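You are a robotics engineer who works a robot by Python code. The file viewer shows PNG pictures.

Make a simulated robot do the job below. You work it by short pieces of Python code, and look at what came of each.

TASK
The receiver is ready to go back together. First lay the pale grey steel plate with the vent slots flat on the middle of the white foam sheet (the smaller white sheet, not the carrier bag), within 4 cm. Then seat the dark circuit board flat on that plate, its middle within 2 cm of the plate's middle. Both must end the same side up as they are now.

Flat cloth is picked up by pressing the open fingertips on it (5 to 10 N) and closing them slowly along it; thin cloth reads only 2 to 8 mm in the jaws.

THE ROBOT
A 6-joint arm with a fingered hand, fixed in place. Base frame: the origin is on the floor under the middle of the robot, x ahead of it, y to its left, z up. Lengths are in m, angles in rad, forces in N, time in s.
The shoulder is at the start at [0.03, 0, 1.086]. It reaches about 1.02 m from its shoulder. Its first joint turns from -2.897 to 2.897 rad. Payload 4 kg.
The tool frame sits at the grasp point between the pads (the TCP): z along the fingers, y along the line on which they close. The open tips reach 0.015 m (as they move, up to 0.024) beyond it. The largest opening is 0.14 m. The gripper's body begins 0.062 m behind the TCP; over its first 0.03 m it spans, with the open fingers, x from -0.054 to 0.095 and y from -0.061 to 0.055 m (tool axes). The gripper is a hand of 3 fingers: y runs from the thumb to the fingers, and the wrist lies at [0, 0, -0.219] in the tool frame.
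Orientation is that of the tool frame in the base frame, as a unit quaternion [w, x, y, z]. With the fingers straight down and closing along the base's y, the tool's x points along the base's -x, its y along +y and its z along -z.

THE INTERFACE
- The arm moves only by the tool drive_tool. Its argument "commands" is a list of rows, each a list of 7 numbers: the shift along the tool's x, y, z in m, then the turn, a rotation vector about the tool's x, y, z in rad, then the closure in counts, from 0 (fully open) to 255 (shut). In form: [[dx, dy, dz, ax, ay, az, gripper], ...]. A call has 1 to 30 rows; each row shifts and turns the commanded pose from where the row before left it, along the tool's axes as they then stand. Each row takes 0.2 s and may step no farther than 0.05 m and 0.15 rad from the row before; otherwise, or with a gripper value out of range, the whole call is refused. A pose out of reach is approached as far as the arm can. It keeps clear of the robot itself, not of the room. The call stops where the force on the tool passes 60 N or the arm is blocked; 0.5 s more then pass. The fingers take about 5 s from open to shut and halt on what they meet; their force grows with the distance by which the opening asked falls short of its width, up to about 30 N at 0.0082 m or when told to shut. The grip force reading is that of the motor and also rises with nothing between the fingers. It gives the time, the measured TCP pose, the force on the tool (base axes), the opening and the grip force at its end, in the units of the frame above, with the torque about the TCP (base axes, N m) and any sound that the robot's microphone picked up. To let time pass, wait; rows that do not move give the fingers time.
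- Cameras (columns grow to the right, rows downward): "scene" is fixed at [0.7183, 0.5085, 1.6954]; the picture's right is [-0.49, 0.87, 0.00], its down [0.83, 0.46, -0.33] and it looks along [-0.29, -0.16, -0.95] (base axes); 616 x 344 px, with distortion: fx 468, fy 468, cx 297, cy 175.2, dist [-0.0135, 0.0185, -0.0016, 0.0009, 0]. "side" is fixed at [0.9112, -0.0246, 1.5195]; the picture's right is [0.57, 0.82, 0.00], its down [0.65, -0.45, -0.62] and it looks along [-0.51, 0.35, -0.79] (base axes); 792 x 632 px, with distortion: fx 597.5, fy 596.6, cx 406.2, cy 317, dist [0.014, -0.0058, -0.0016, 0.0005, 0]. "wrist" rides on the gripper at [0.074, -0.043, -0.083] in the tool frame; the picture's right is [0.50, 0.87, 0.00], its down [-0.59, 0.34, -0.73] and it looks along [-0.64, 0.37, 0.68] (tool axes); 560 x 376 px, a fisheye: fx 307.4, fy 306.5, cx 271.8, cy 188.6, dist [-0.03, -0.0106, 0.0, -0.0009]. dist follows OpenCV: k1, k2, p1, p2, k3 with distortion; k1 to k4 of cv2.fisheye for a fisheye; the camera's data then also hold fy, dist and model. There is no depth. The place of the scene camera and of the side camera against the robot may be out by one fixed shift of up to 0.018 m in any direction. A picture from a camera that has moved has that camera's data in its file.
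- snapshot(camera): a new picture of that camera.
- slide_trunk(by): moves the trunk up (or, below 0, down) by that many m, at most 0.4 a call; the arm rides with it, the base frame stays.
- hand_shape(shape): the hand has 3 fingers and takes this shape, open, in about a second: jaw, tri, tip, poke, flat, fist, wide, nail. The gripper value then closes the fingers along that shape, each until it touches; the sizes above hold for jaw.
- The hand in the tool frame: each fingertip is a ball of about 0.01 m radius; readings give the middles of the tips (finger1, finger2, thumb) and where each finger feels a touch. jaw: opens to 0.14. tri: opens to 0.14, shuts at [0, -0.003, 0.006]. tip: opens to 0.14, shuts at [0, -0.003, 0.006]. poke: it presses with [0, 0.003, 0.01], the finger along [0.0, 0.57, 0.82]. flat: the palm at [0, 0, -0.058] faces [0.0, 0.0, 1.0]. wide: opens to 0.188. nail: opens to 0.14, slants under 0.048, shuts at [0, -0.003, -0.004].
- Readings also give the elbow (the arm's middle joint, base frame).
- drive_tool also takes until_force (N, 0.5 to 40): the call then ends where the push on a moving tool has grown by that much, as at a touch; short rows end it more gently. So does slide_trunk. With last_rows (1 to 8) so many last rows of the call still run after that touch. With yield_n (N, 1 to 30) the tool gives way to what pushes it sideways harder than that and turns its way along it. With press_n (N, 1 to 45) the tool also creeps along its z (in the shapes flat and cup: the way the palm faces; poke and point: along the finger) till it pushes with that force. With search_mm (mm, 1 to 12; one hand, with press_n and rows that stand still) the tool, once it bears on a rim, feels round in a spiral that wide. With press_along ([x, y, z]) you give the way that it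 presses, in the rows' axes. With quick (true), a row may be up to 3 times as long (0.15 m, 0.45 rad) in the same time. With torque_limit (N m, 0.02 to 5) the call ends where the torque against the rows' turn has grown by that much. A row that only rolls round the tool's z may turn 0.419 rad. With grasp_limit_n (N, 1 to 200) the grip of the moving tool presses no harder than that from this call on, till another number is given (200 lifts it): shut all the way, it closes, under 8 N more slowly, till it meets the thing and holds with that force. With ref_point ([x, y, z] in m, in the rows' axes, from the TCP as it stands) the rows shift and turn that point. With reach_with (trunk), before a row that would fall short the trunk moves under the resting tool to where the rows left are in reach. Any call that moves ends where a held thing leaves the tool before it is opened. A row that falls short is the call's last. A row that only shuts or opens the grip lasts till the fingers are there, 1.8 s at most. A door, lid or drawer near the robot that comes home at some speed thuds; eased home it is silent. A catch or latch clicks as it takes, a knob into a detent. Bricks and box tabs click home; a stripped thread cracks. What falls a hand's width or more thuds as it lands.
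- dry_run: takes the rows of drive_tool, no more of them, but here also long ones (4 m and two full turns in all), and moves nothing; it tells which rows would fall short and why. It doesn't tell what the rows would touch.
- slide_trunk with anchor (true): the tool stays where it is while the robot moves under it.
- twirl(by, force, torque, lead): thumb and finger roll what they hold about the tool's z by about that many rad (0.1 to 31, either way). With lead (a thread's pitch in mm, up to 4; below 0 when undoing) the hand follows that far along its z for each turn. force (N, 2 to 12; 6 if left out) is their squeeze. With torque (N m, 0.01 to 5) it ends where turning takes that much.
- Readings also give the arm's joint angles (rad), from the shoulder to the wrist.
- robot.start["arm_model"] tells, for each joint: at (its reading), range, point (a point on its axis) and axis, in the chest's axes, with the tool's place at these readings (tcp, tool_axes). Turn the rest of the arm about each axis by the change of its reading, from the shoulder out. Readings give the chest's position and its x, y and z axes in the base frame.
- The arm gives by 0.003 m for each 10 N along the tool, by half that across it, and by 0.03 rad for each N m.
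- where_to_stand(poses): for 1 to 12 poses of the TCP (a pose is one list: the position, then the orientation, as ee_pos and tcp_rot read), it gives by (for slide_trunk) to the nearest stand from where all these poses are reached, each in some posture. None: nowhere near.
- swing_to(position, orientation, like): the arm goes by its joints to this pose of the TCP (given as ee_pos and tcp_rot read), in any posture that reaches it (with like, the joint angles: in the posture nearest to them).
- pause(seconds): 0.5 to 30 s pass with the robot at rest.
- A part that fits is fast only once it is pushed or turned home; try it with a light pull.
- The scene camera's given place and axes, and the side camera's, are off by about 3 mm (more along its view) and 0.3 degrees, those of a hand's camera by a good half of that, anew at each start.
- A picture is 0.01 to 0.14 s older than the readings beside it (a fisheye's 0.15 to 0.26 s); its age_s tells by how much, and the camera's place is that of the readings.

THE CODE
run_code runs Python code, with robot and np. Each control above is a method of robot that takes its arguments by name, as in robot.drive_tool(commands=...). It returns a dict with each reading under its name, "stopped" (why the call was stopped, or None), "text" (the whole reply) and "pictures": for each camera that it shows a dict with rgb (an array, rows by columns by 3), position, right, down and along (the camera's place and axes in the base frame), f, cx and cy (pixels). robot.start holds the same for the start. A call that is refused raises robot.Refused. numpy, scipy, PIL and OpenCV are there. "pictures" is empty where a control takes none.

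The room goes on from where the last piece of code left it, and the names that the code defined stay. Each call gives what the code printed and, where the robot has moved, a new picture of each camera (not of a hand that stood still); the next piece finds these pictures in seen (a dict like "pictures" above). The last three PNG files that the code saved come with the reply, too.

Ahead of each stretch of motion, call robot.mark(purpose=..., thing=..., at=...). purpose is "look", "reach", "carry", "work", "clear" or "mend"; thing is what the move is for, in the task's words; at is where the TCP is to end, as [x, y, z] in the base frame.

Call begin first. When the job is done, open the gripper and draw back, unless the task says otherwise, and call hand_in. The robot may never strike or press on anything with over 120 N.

Request:
begin()

```text
The code runs in /workdir/runs/start0.
t: 0.0
ee_pos: [0.4857, 0.0346, 0.972]
tcp_rot: [0.0, 0.001, 1.0, 0.0]
force: [0.6, 0.2, -0.5]
wrist_torque: [-0.01, 0.02, 0.02]
gripper_width: 0.1402
grip_force: 0.1
shape: jaw
fingertips: [[0.0703, 0.0408, 0.0059], [-0.0696, 0.0398, 0.0057], [-0.0003, -0.0797, 0.0059]]
joint angles: [-0.075, 0.335, 0.0, 2.356, 0.0, 1.571, -1.496]
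elbow: [0.1497, 0.0121, 1.4287]
trunk travel left (down, up): [-0.085, 0.505]
chest position: [0.0, 0.0014, 1.0853]
chest axes: [[1.0, 0.0004, -0.0002], [-0.0004, 1.0, -0.0001], [0.0002, 0.0001, 1.0]]
at 0 s; pictures: scene, wrist, side
```

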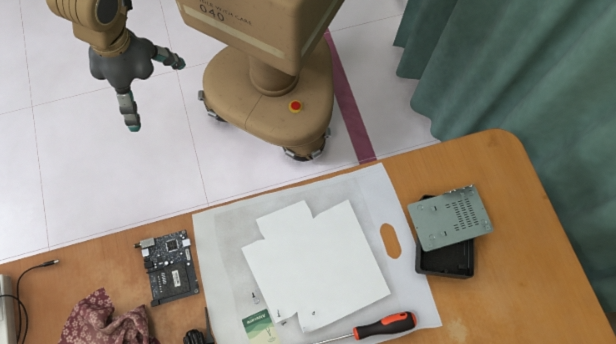

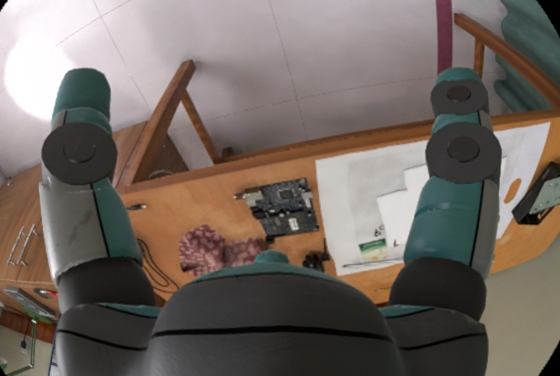

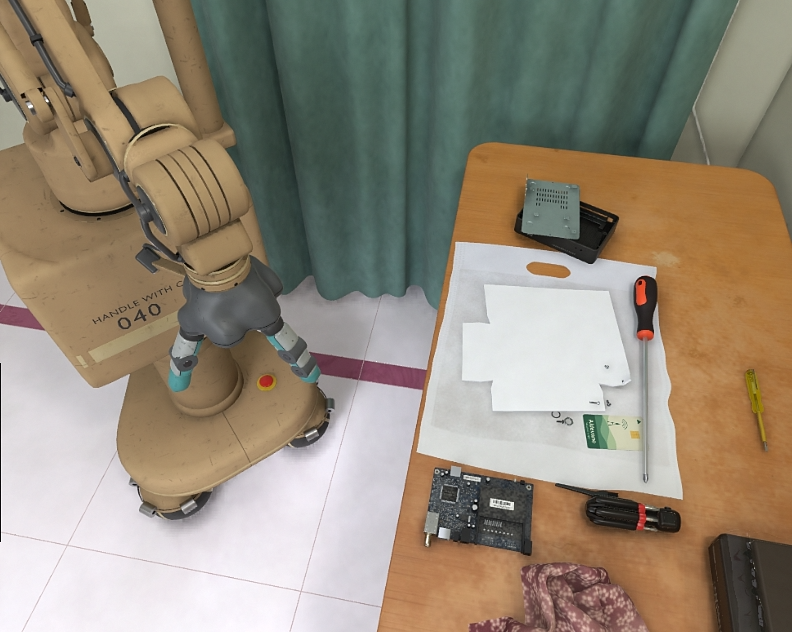

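```python
import cv2, json
from PIL import Image
S=robot.start
print({k:v for k,v in S.items() if k not in('pictures','text')})
P=S['pictures']
for k,v in P.items():
    print(k,{a:(b if a!='rgb' else b.shape) for a,b in v.items()})
def crop(pic,box,s,name):
    im=Image.fromarray(pic['rgb'] if isinstance(pic,dict) else pic).crop(box)
    im=im.resize((im.width*s,im.height*s),Image.BICUBIC); im.save(name)
crop(P['side'],(490,150,650,290),7,'a.png')
crop(P['scene'],(390,165,520,295),8,'b.png')
crop(P['side'],(405,445,555,575),7,'c.png')
```

```text
{'stopped': None, 't': 0.0, 'ee_pos': [0.4857, 0.0346, 0.972], 'tcp_rot': [0.0, 0.001, 1.0, 0.0], 'force': [0.6, 0.2, -0.5], 'wrist_torque': [-0.01, 0.02, 0.02], 'gripper_width': 0.1402, 'grip_force': 0.1, 'shape': 'jaw', 'fingertips': [[0.0703, 0.0408, 0.0059], [-0.0696, 0.0398, 0.0057], [-0.0003, -0.0797, 0.0059]], 'joint angles': [-0.075, 0.335, 0.0, 2.356, 0.0, 1.571, -1.496], 'elbow': [0.1497, 0.0121, 1.4287], 'trunk travel left (down, up)': [-0.085, 0.505], 'chest position': [0.0, 0.0014, 1.0853], 'chest axes': [[1.0, 0.0004, -0.0002], [-0.0004, 1.0, -0.0001], [0.0002, 0.0001, 1.0]], 'arm_model': {'at': [-0.07557, 0.33545, 0.0, 2.35672, 0.0, 1.5708, -1.49557], 'range': [[-2.86234, 2.86234], [-0.90757, 1.46608], [0.0, 0.0], [0.48869, 2.9147], [-2.86234, 2.86234], [-2.00713, 2.00713], [-3.00197, 3.00197]], 'point': [[0.0298, -0.0001, -0.1654], [0.0298, -0.0001, 0.0003], [0.0656, 0.0026, 0.1034], [0.1492, 0.0089, 0.344], [0.386, 0.0269, 0.1063], [0.4857, 0.0345, 0.1063], [0.4857, 0.0345, 0.0413]], 'axis': [[0.0002, 0.0001, -1.0], [0.0, 0.0, 0.0], [0.0, 0.0, 0.0], [0.0, 0.0, 0.0], [0.9972, 0.0755, 0.0002], [-0.0755, 0.9971, 0.0], [0.0002, 0.0, -1.0]], 'slides': [False, False, False, False, False, False, False], 'tcp': [0.4858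, 0.0345, -0.1127], 'tool_axes': [[-1.0, -0.0004, -0.0002], [-0.0004, 1.0, 0.0], [0.0002, 0.0, -1.0]]}}
scene {'position': array([0.7183, 0.5085, 1.6954]), 'right': array([-0.486 ,  0.8739,  0.    ]), 'down': array([ 0.8261,  0.4594, -0.3263]), 'along': array([-0.2851, -0.1586, -0.9453]), 'f': 468.0, 'cx': 297.0, 'cy': 175.2, 'fy': 468.0, 'dist': array([-0.0135,  0.0185, -0.0016,  0.0009,  0.    ]), 'model': 'radial', 'age_s': 0.104, 'rgb': (344, 616, 3)}
wrist {'position': array([ 0.4116, -0.0084,  1.055 ]), 'right': array([-5.009e-01,  8.655e-01,  4.000e-04]), 'down': array([0.5881, 0.3401, 0.7339]), 'along': array([ 0.635 ,  0.3678, -0.6793]), 'f': 307.4, 'cx': 271.8, 'cy': 188.6, 'fy': 306.5, 'dist': array([-0.03  , -0.0106,  0.    , -0.0009]), 'model': 'fisheye', 'age_s': 0.198, 'rgb': (376, 560, 3)}
side {'position': array([ 0.9112, -0.0246,  1.5195]), 'right': array([0.5701, 0.8216, 0.    ]), 'down': array([ 0.6456, -0.448 , -0.6184]), 'along': array([-0.508 ,  0.3525, -0.7859]), 'f': 597.5, 'cx': 406.2, 'cy': 317.0, 'fy': 596.6, 'dist': array([ 0.014 , -0.0058, -0.0016,  0.0005,  0.    ]), 'model': 'radial', 'age_s': 0.095, 'rgb': (632, 792, 3)}
at 0 s; pictures: a.png, b.png, c.png
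```

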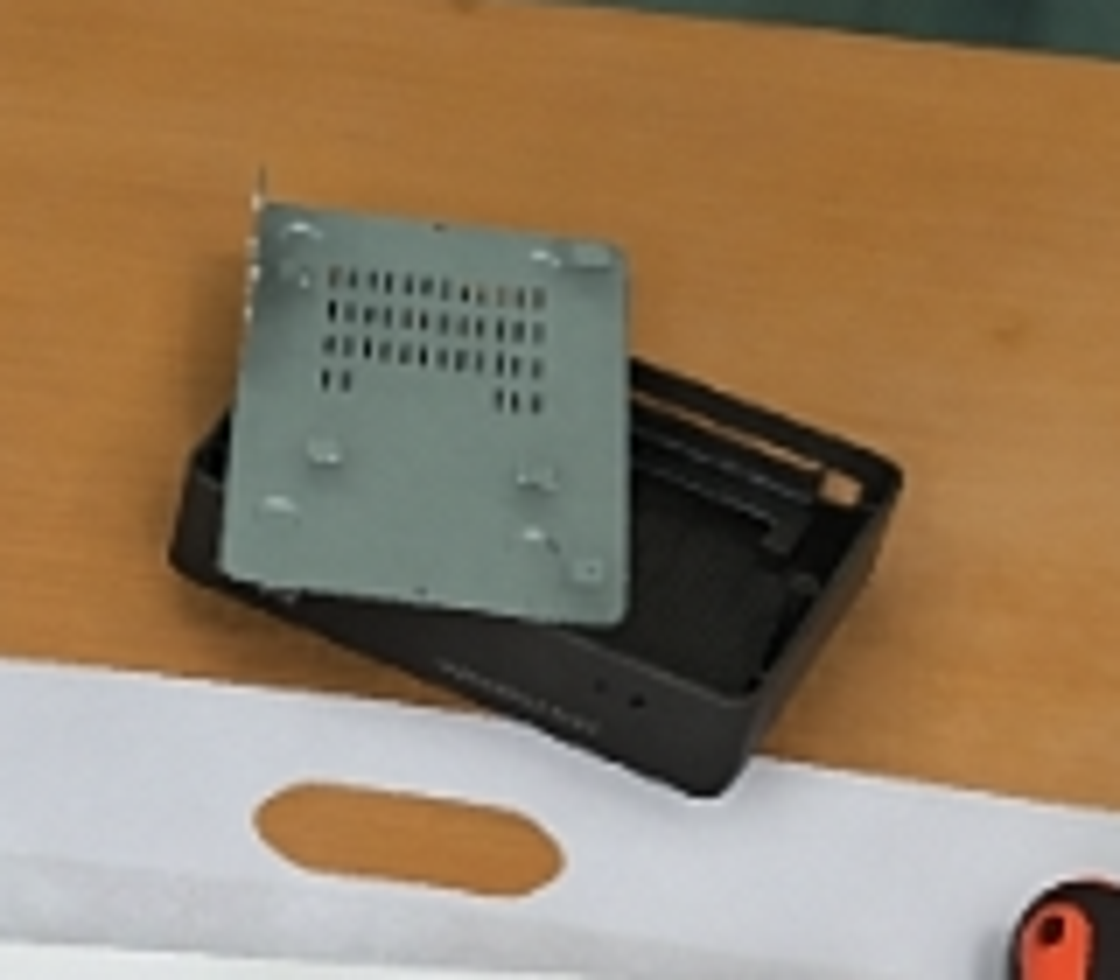

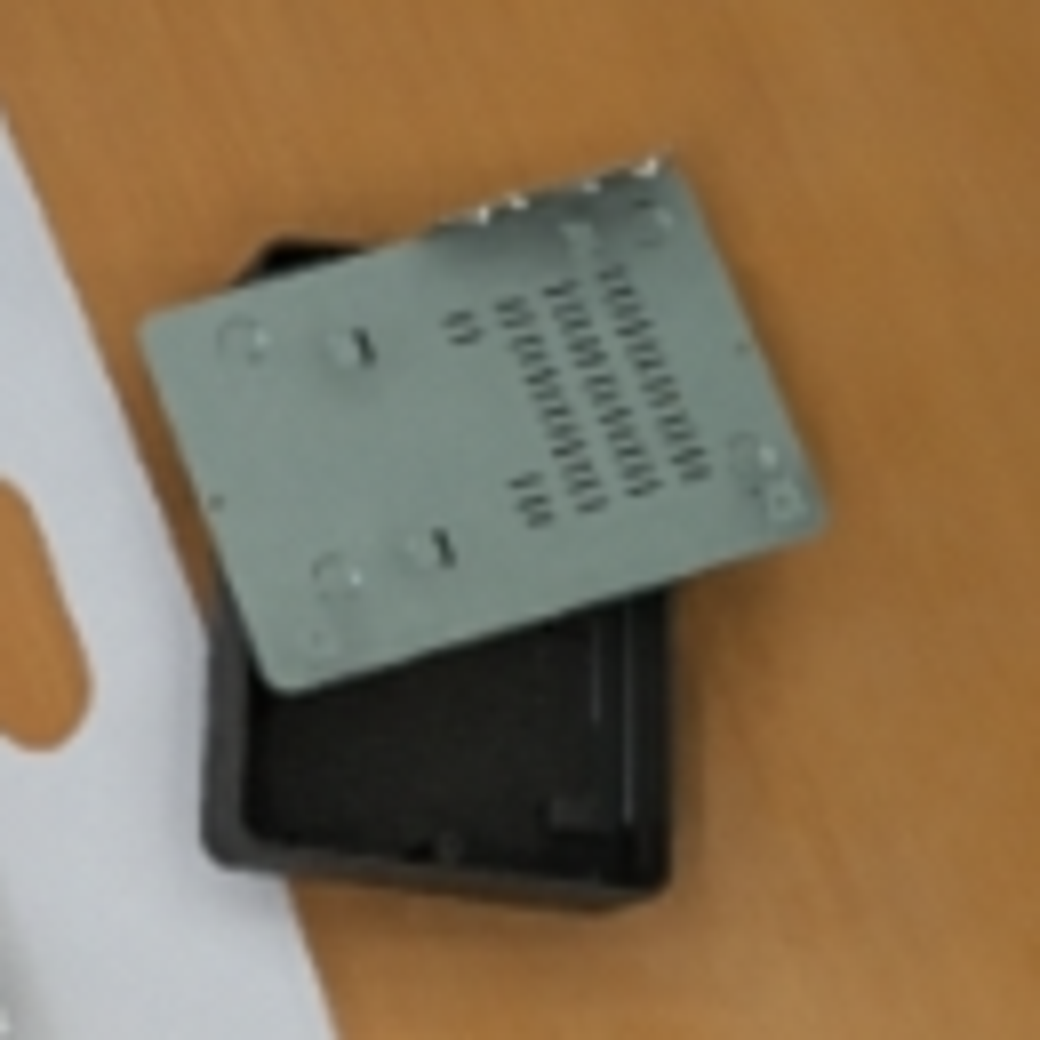

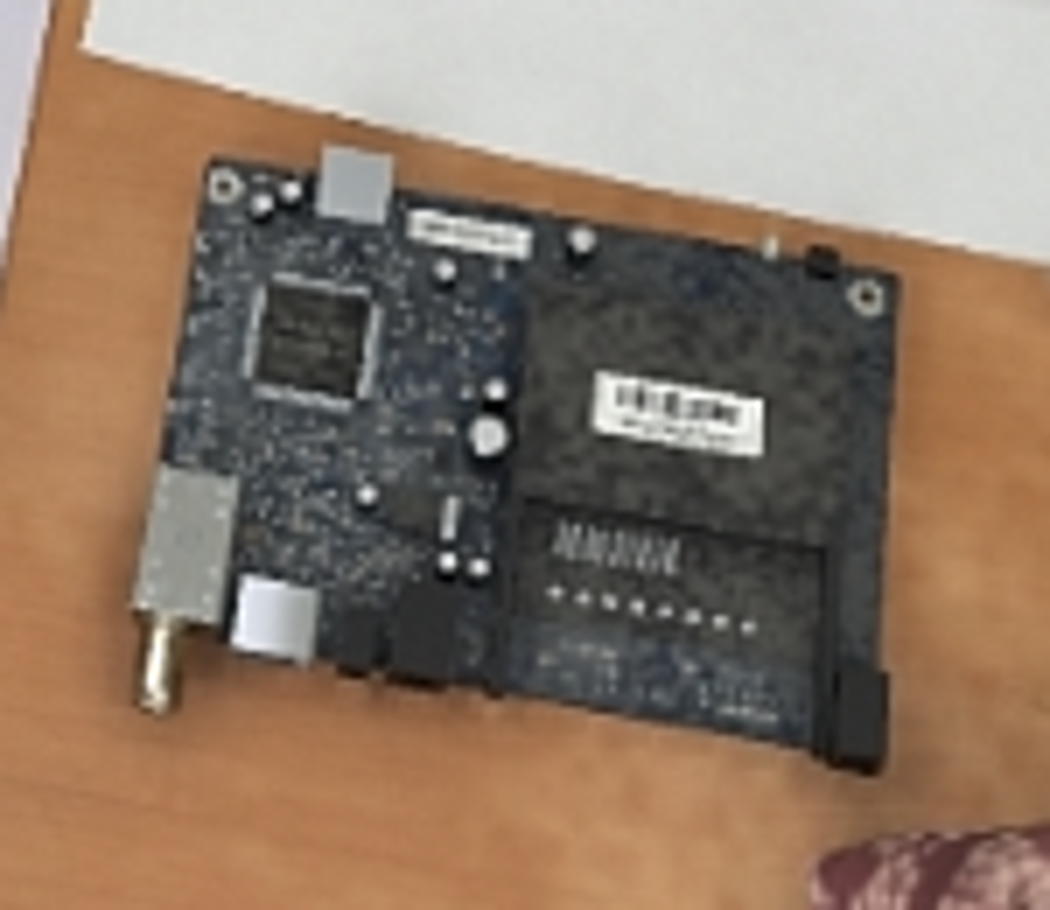

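```python
crop(P['scene'],(115,215,225,320),9,'a.png')
crop(P['wrist'],(215,160,345,255),9,'b.png')
crop(P['scene'],(230,185,410,344),6,'c.png')
```

```text
at 0 s; pictures: a.png, b.png, c.png
```

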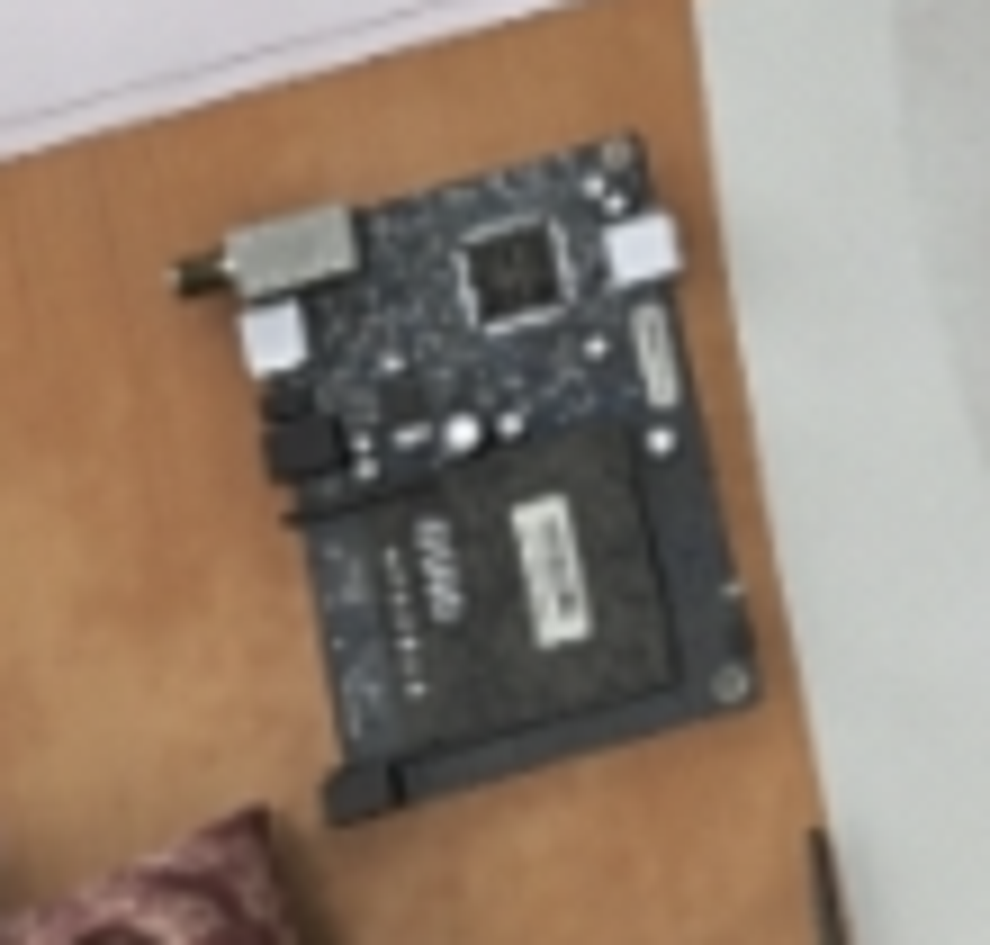

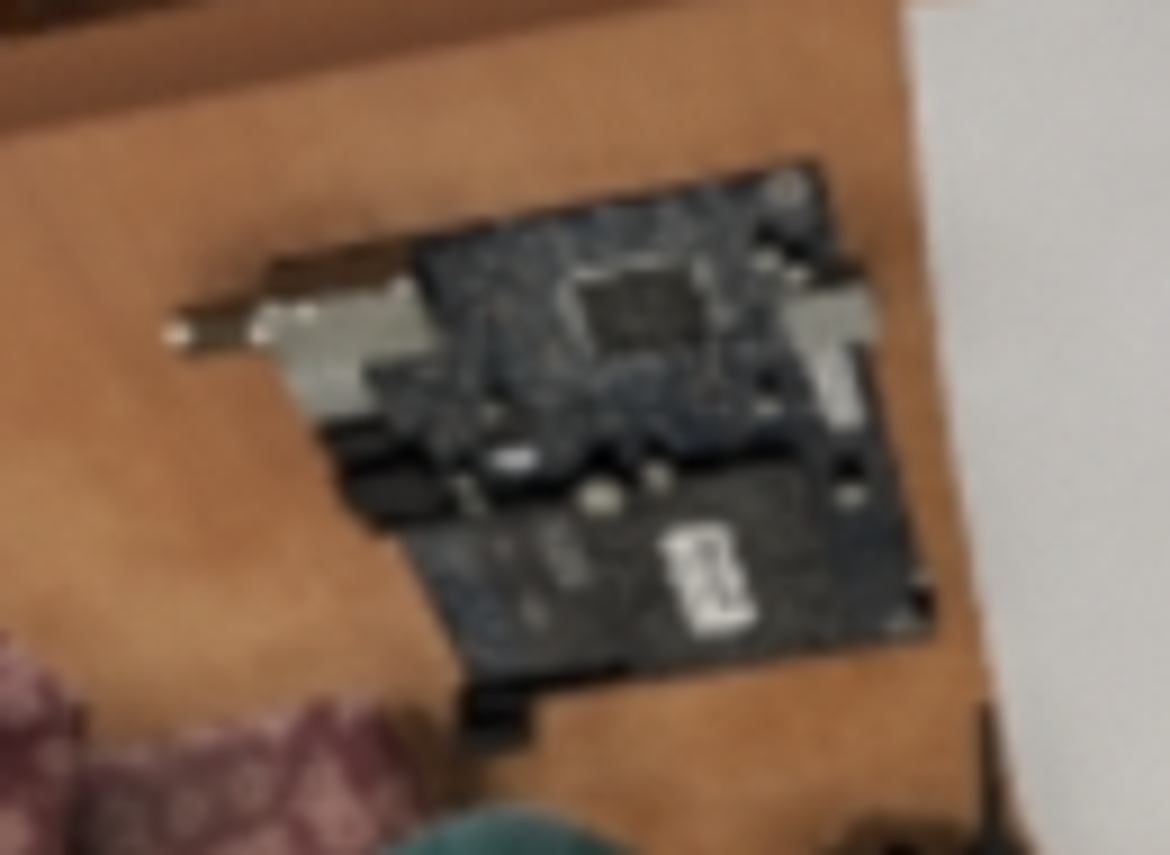

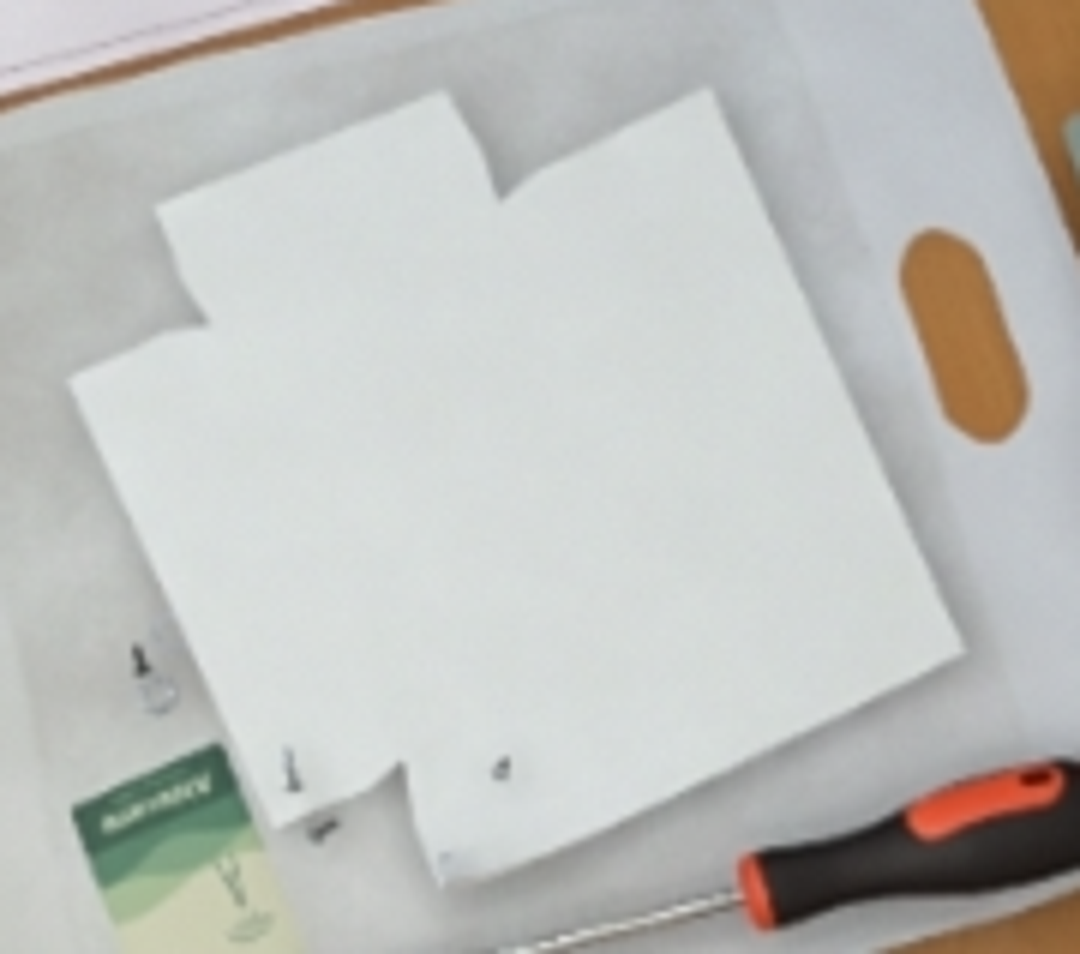

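```python
crop(P['side'],(445,265,675,465),5,'a.png')
crop(P['side'],(140,240,340,410),6,'b.png')
crop(P['scene'],(70,20,200,145),8,'c.png')
```

```text
at 0 s; pictures: a.png, b.png, c.png
```

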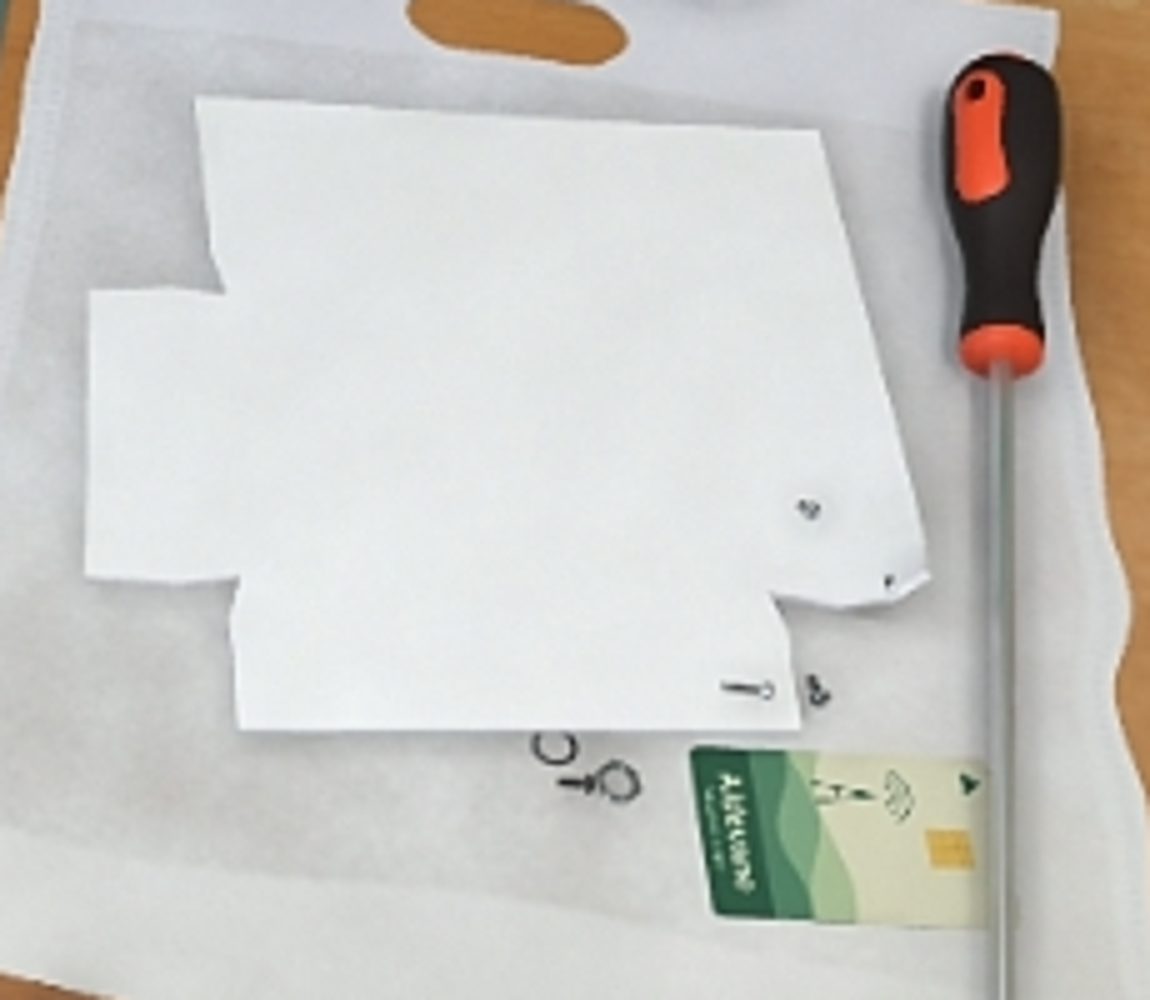

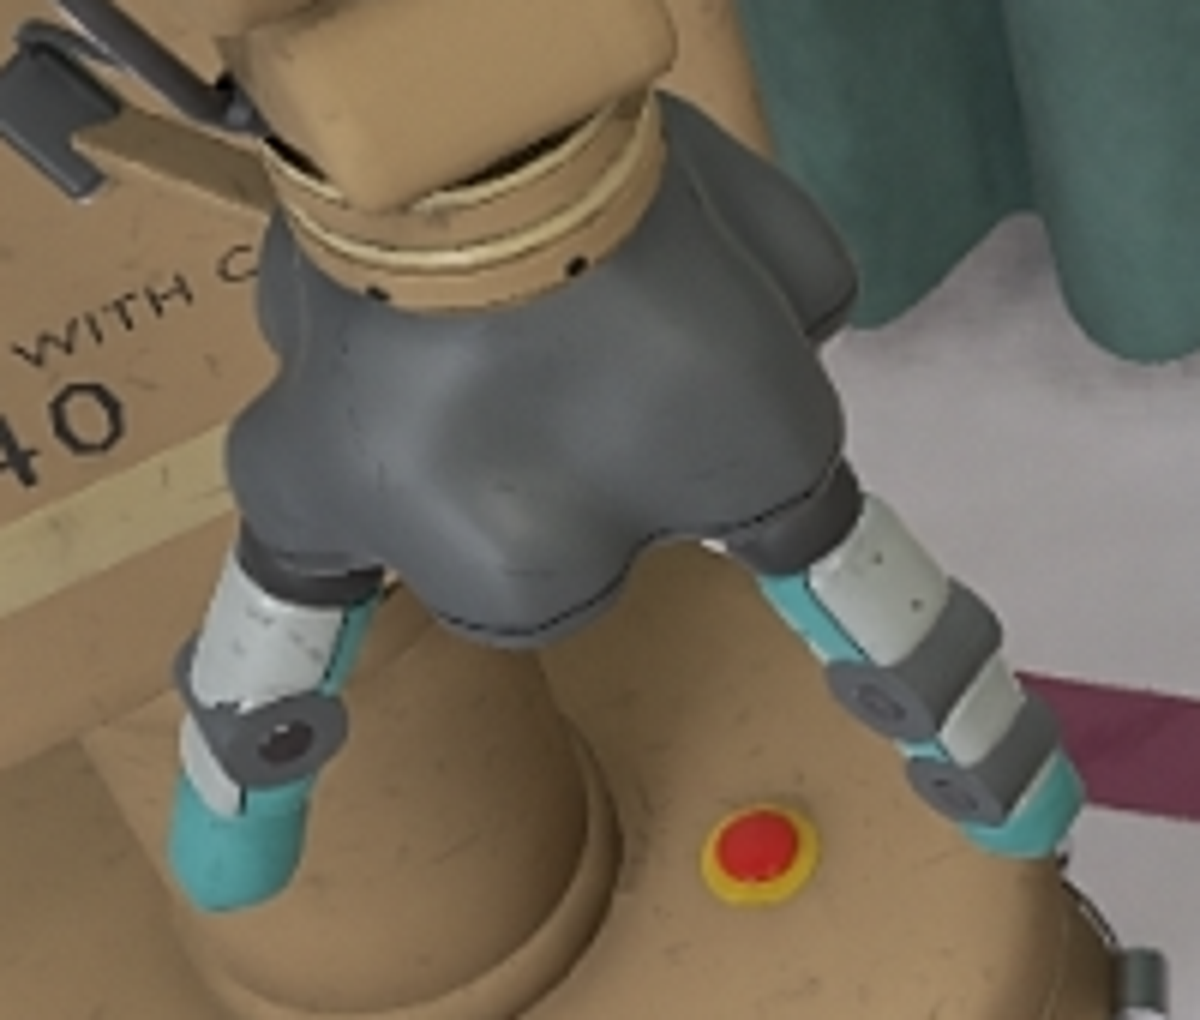

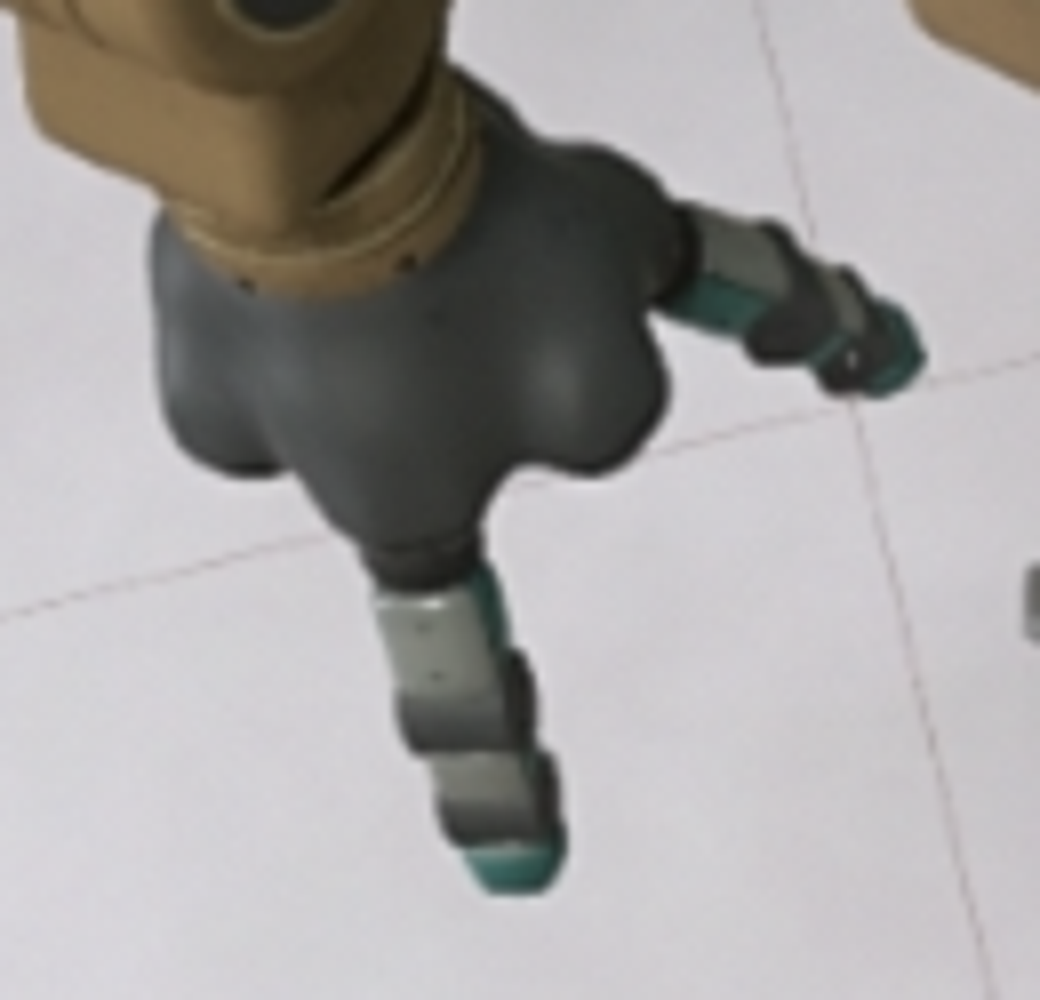

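```python
from scipy.spatial.transform import Rotation as Rot
from scipy.optimize import least_squares
def Kmat(c): return np.array([[c['f'],0,c['cx']],[0,c.get('fy',c['f']),c['cy']],[0,0,1.]])
def Rc(c): return np.array([c['right'],c['down'],c['along']])
def ray(c,uv):
    p=np.array([[uv]],float)
    if c['model']=='fisheye': n=cv2.fisheye.undistortPoints(p,Kmat(c),np.array(c['dist'],float))[0,0]
    else: n=cv2.undistortPoints(p,Kmat(c),np.array(c['dist'],float))[0,0]
    d=Rc(c).T@np.array([n[0],n[1],1.]); return np.array(c['position'],float),d/np.linalg.norm(d)
def proj(c,X):
    X=np.atleast_2d(np.array(X,float)); q=(X-c['position'])@Rc(c).T
    if c['model']=='fisheye':
        r=np.hypot(q[:,0],q[:,1]); th=np.arctan2(r,q[:,2]); k=c['dist']
        td=th*(1+k[0]*th**2+k[1]*th**4+k[2]*th**6+k[3]*th**8)
        return np.c_[c['cx']+c['f']*td*q[:,0]/r,c['cy']+c['fy']*td*q[:,1]/r]
    return cv2.projectPoints(q,np.zeros(3),np.zeros(3),Kmat(c),np.array(c['dist'],float))[0][:,0]
def onz(c,uv,z):
    o,d=ray(c,uv); return o+d*(z-o[2])/d[2]
def tri(obs):
    A=np.zeros((3,3));b=np.zeros(3);rs=[ray(c,uv) for c,uv in obs]
    for o,d in rs:
        M=np.eye(3)-np.outer(d,d);A+=M;b+=M@o
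    X=np.linalg.solve(A,b)
    return X,[float(np.linalg.norm(np.cross(X-o,d))) for o,d in rs]
def un(box,s,p): return (box[0]+(p[0]+.5)/s-.5,box[1]+(p[1]+.5)/s-.5)
np.set_printoptions(precision=4,suppress=True,linewidth=160)
sc,sd,wr=P['scene'],P['side'],P['wrist']
pts={
'plA':(un((490,150),7,(262,203)),un((390,165),8,(680,168))),
'plB':(un((490,150),7,(630,245)),un((390,165),8,(835,530))),
'plC':(un((490,150),7,(628,628)),un((390,165),8,(275,703))),
'plD':(un((490,150),7,(218,578)),un((390,165),8,(132,322))),
'hole1':(un((490,150),7,(440,228)),un((390,165),8,(742,347))),
'hole2':(un((490,150),7,(422,590)),un((390,165),8,(217,501))),
'b_h1':(un((405,445),7,(224,186)),un((115,215),9,(617,153))),
'b_h2':(un((405,445),7,(867,296)),un((115,215),9,(730,683))),
'b_chip':(un((405,445),7,(312,342)),un((115,215),9,(514,274))),
'b_lab':(un((405,445),7,(679,414)),un((115,215),9,(552,570))),
'b_cap':(un((405,445),7,(489,436)),un((115,215),9,(462,431))),
'b_usb':(un((405,445),7,(356,185)),un((115,215),9,(643,248))),
'b_tun':(un((405,445),7,(186,545)),un((115,215),9,(292,250))),
'f1':(un((445,265),5,(196,98)),un((230,185),6,(711,88))),
'f2':(un((445,265),5,(820,131)),un((230,185),6,(965,651))),
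'f3':(un((445,265),5,(930,577)),un((230,185),6,(442,887))),
'f4':(un((445,265),5,(775,595)),un((230,185),6,(403,761))),
'f5':(un((445,265),5,(800,728)),un((230,185),6,(277,828))),
'f6':(un((445,265),5,(239,729)),un((230,185),6,(69,381))),
'f7':(un((445,265),5,(240,576)),un((230,185),6,(210,326))),
'f8':(un((445,265),5,(86,575)),un((230,185),6,(157,208))),
'f9':(un((445,265),5,(89,291)),un((230,185),6,(444,90))),
'f10':(un((445,265),5,(226,293)),un((230,185),6,(501,202))),
}
for k,(a,b) in pts.items():
    X,e=tri([(sd,a),(sc,b)]);print(k,X,np.round(e,4))
wp={'b_h1':(787,188),'b_h2':(903,618),'b_chip':(640,312),'b_lab':(708,580),'b_cap':(600,497),'b_usb':(830,315)}
for k,p in wp.items():
    w=un((215,160),9,p)
    print(k,tri([(sd,pts[k][0]),(wr,w)]),tri([(sc,pts[k][1]),(wr,w)]), proj(wr,tri([(sd,pts[k][0]),(sc,pts[k][1])])[0]),w)
```

```text
plA [0.2901 0.6843 0.7865] [0.0023 0.0023]
plB [0.3596 0.7536 0.7863] [0.0027 0.0027]
plC [0.4645 0.6501 0.7846] [0.0019 0.0019]
plD [0.3932 0.579  0.7842] [0.0013 0.0013]
hole1 [0.3268 0.7155 0.7876] [0.002 0.002]
hole2 [0.4258 0.6169 0.7854] [0.0019 0.0019]
b_h1 [0.6545 0.2034 0.7442] [0.0008 0.0008]
b_h2 [0.7424 0.2914 0.7446] [0.0015 0.0015]
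b_chip [0.6894 0.1984 0.7441] [0.0009 0.0009]
b_lab [0.7409 0.2447 0.7498] [0.0014 0.0014]
b_cap [0.725  0.2114 0.7543] [0.0013 0.0013]
b_usb [0.6706 0.2227 0.7502] [0.0011 0.0011]
b_tun [0.7094 0.1538 0.752 ] [0.0006 0.0006]
f1 [0.4291 0.4702 0.7498] [0.0015 0.0015]
f2 [0.5618 0.6305 0.7535] [0.0028 0.0028]
f3 [0.709  0.5162 0.7675] [0.0025 0.0025]
f4 [0.6813 0.4867 0.7484] [0.003 0.003]
f5 [0.7182 0.4608 0.7464] [0.0019 0.0019]
f6 [0.6257 0.3264 0.7459] [0.001 0.001]
f7 [0.5864 0.3592 0.7489] [0.0009 0.0009]
f8 [0.5592 0.3219 0.7473] [0.0006 0.0006]
f9 [0.4746 0.3887 0.7497] [0.001 0.001]
f10 [0.5002 0.4252 0.7489] [0.001 0.001]
b_h1 (array([0.6603, 0.194 , 0.7503]), [0.007847891438970248, 0.007847891438970305]) (array([0.6598, 0.1958, 0.7414]), [0.008766864651514, 0.008766864651514097]) [[314.1656 179.5216]] (302.0, 180.44444444444446)
b_h2 (array([0.7483, 0.2817, 0.7496]), [0.007951788567676542, 0.007951788567676603]) (array([0.7476, 0.2837, 0.7419]), [0.009027797669141871, 0.009027797669141949]) [[325.0654 227.5793]] (314.8888888888889, 228.22222222222223)
b_chip (array([0.6953, 0.1883, 0.7524]), [0.0079907307306314, 0.007990730730631345]) (array([0.695 , 0.1904, 0.7433]), [0.009511564672119733, 0.009511564672119492]) [[298.0594 192.2677]] (285.6666666666667, 194.22222222222223)
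b_lab (array([0.7468, 0.2346, 0.758 ]), [0.0076123518863882, 0.007612351886388238]) (array([0.7461, 0.2371, 0.75  ]), [0.009481286230832341, 0.00948128623083235]) [[304.1361 221.8565]] (293.22222222222223, 224.0)
b_cap (array([0.7308, 0.2016, 0.7622]), [0.007731606252869871, 0.007731606252869928]) (array([0.7301, 0.2035, 0.7541]), [0.009364761971385298, 0.009364761971385156]) [[292.7674 212.8012]] (281.22222222222223, 214.77777777777777)
b_usb (array([0.6767, 0.2133, 0.7562]), [0.007837753922121935, 0.007837753922122007]) (array([0.6759, 0.2151, 0.748 ]), [0.00895962504903843, 0.008959625049038586]) [[318.6617 193.4324]] (306.77777777777777, 194.55555555555554)
at 0 s; pictures: none, as the robot has not moved
```

```python
from PIL import ImageDraw
def Rq(q): return Rot.from_quat([q[1],q[2],q[3],q[0]]).as_matrix()
def tips_w(r): return np.array(r['ee_pos'])+np.array(r['fingertips'])@Rq(r['tcp_rot']).T
def show(c,box,s,name,X=None,rad=None,lines=None,rgb=None):
    im=Image.fromarray(c['rgb'] if rgb is None else rgb).crop(box); im=im.resize((int(im.width*s),int(im.height*s)),Image.BICUBIC)
    d=ImageDraw.Draw(im)
    f=lambda uv:((uv[0]-box[0]+.5)*s-.5,(uv[1]-box[1]+.5)*s-.5)
    if X is not None:
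        for x in X:
            u,v=f(proj(c,x)[0]); d.ellipse((u-2,v-2,u+2,v+2),fill='red')
            if rad:
                r=rad/np.linalg.norm(x-c['position'])*c['f']*s; d.ellipse((u-r,v-r,u+r,v+r),outline='red')
    for L in (lines or []):
        L=np.array(L); Q=np.vstack([np.linspace(L[i],L[i+1],12) for i in range(len(L)-1)])
        d.line([f(p) for p in proj(c,Q)],fill='yellow')
    im.save(name)
T=tips_w(S);print(T)
show(sd,(140,240,340,410),6,'a.png',T,0.01)
show(sc,(70,20,200,145),8,'b.png',T,0.01)
show(wr,(0,0,560,376),2.5,'c.png',T,0.01)
```

```text
[[ 0.4155  0.0755  0.9661]
 [ 0.5554  0.0743  0.9663]
 [ 0.4858 -0.0451  0.9661]]
at 0 s; pictures: a.png, b.png, c.png
```

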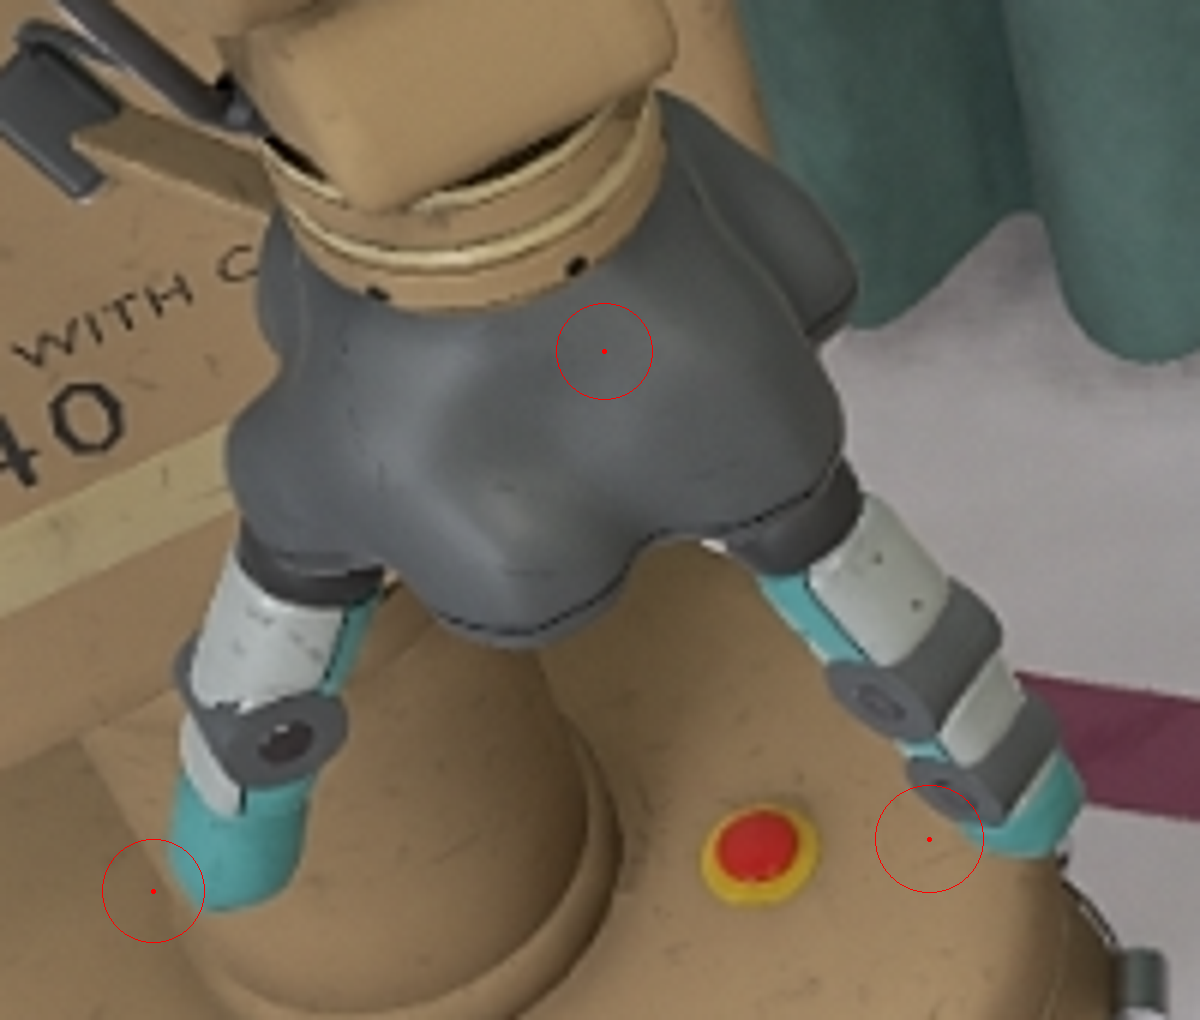

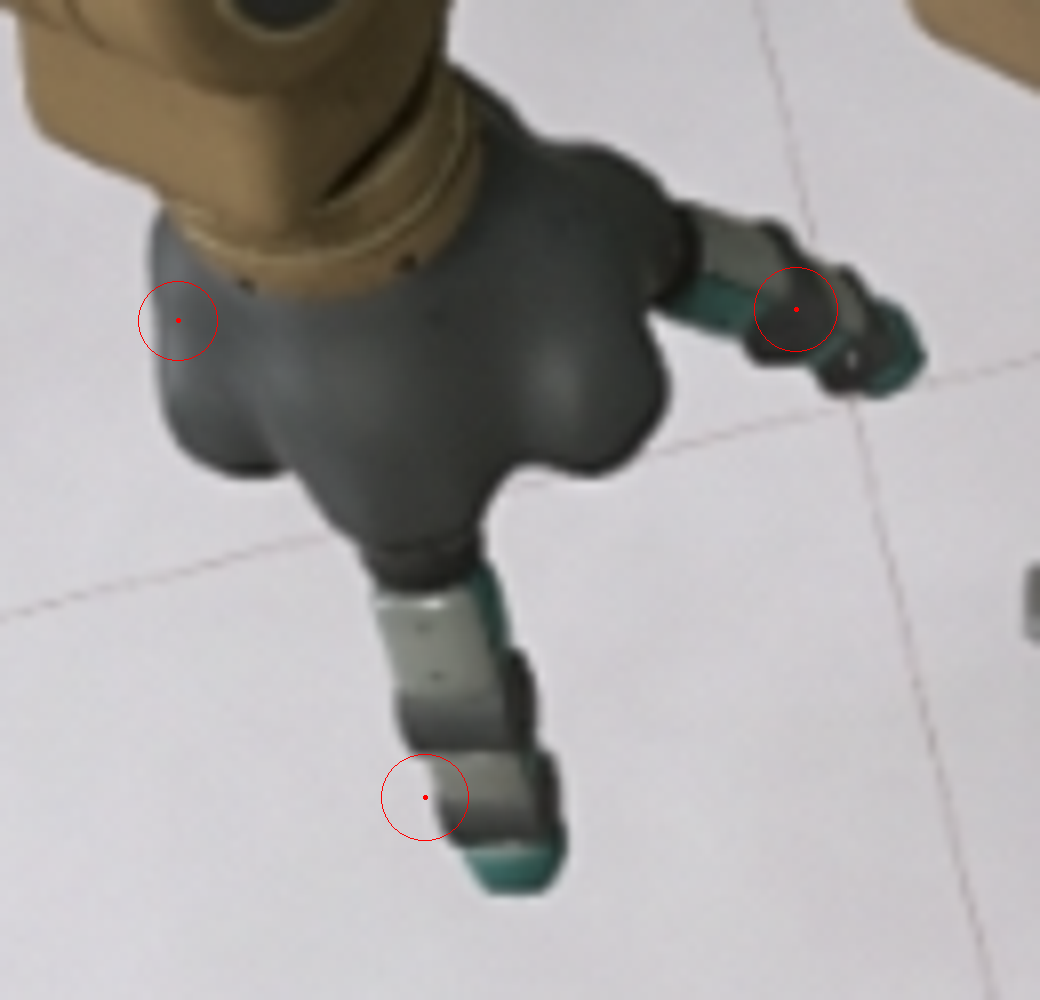

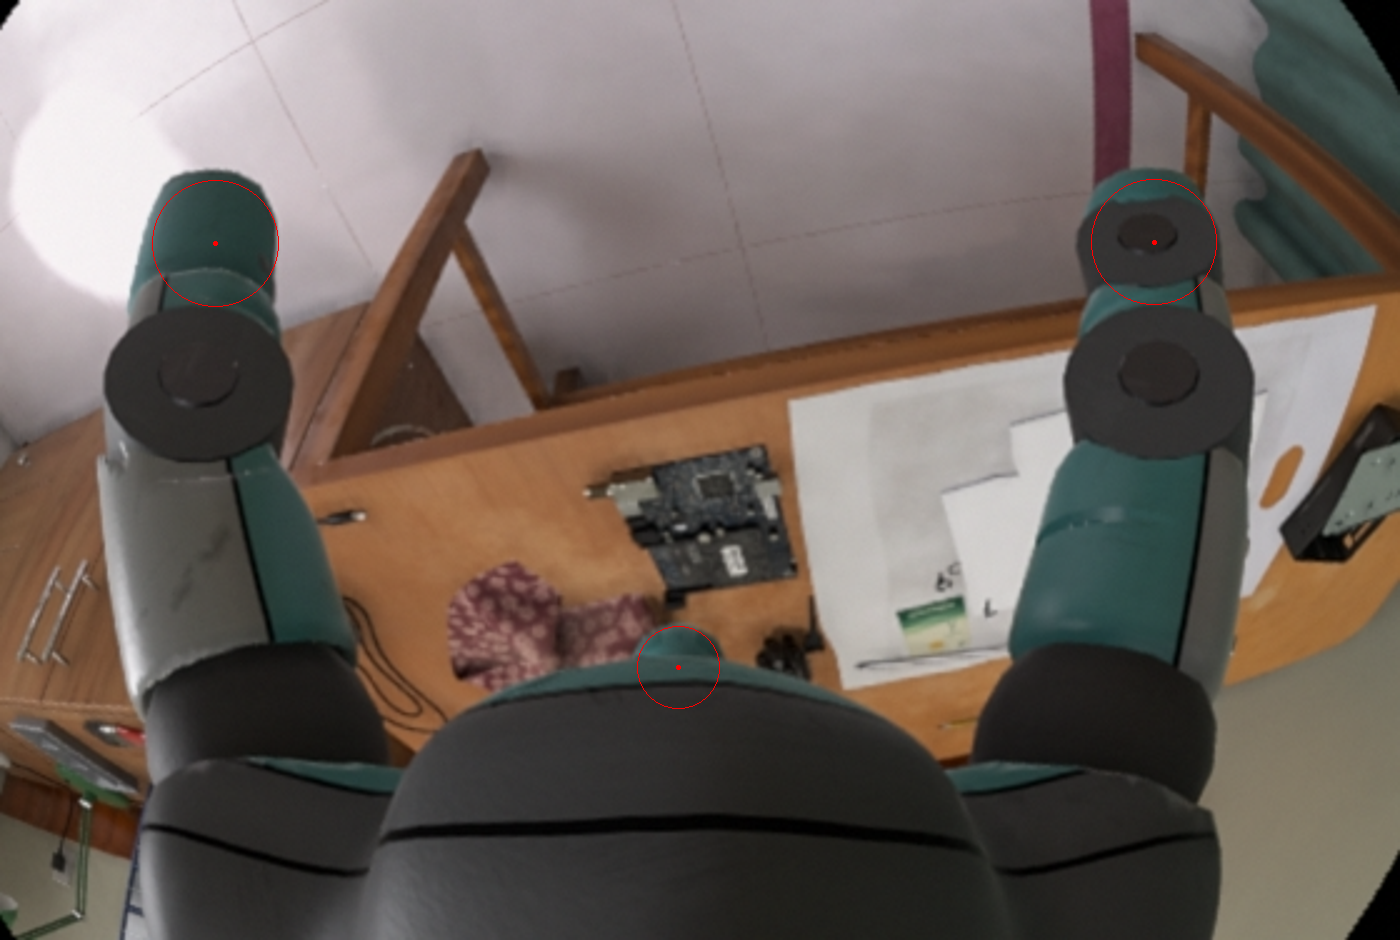

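```python
def avg(cam,n=6):
    L=[robot.snapshot(camera=cam)['pictures'][cam] for i in range(n)]
    c=dict(L[-1]); c['rgb']=np.clip(np.mean([l['rgb'].astype(float) for l in L],0)+.5,0,255).astype(np.uint8); return c
sc0,sd0,wr0=avg('scene',4),avg('side',4),avg('wrist',4)
show(wr0,(300,140,440,290),7,'a.png')
show(wr0,(480,110,560,240),8,'b.png')
show(sd0,(510,165,595,250),13,'c.png')
```

```text
at 0 s; pictures: a.png, b.png, c.png
```

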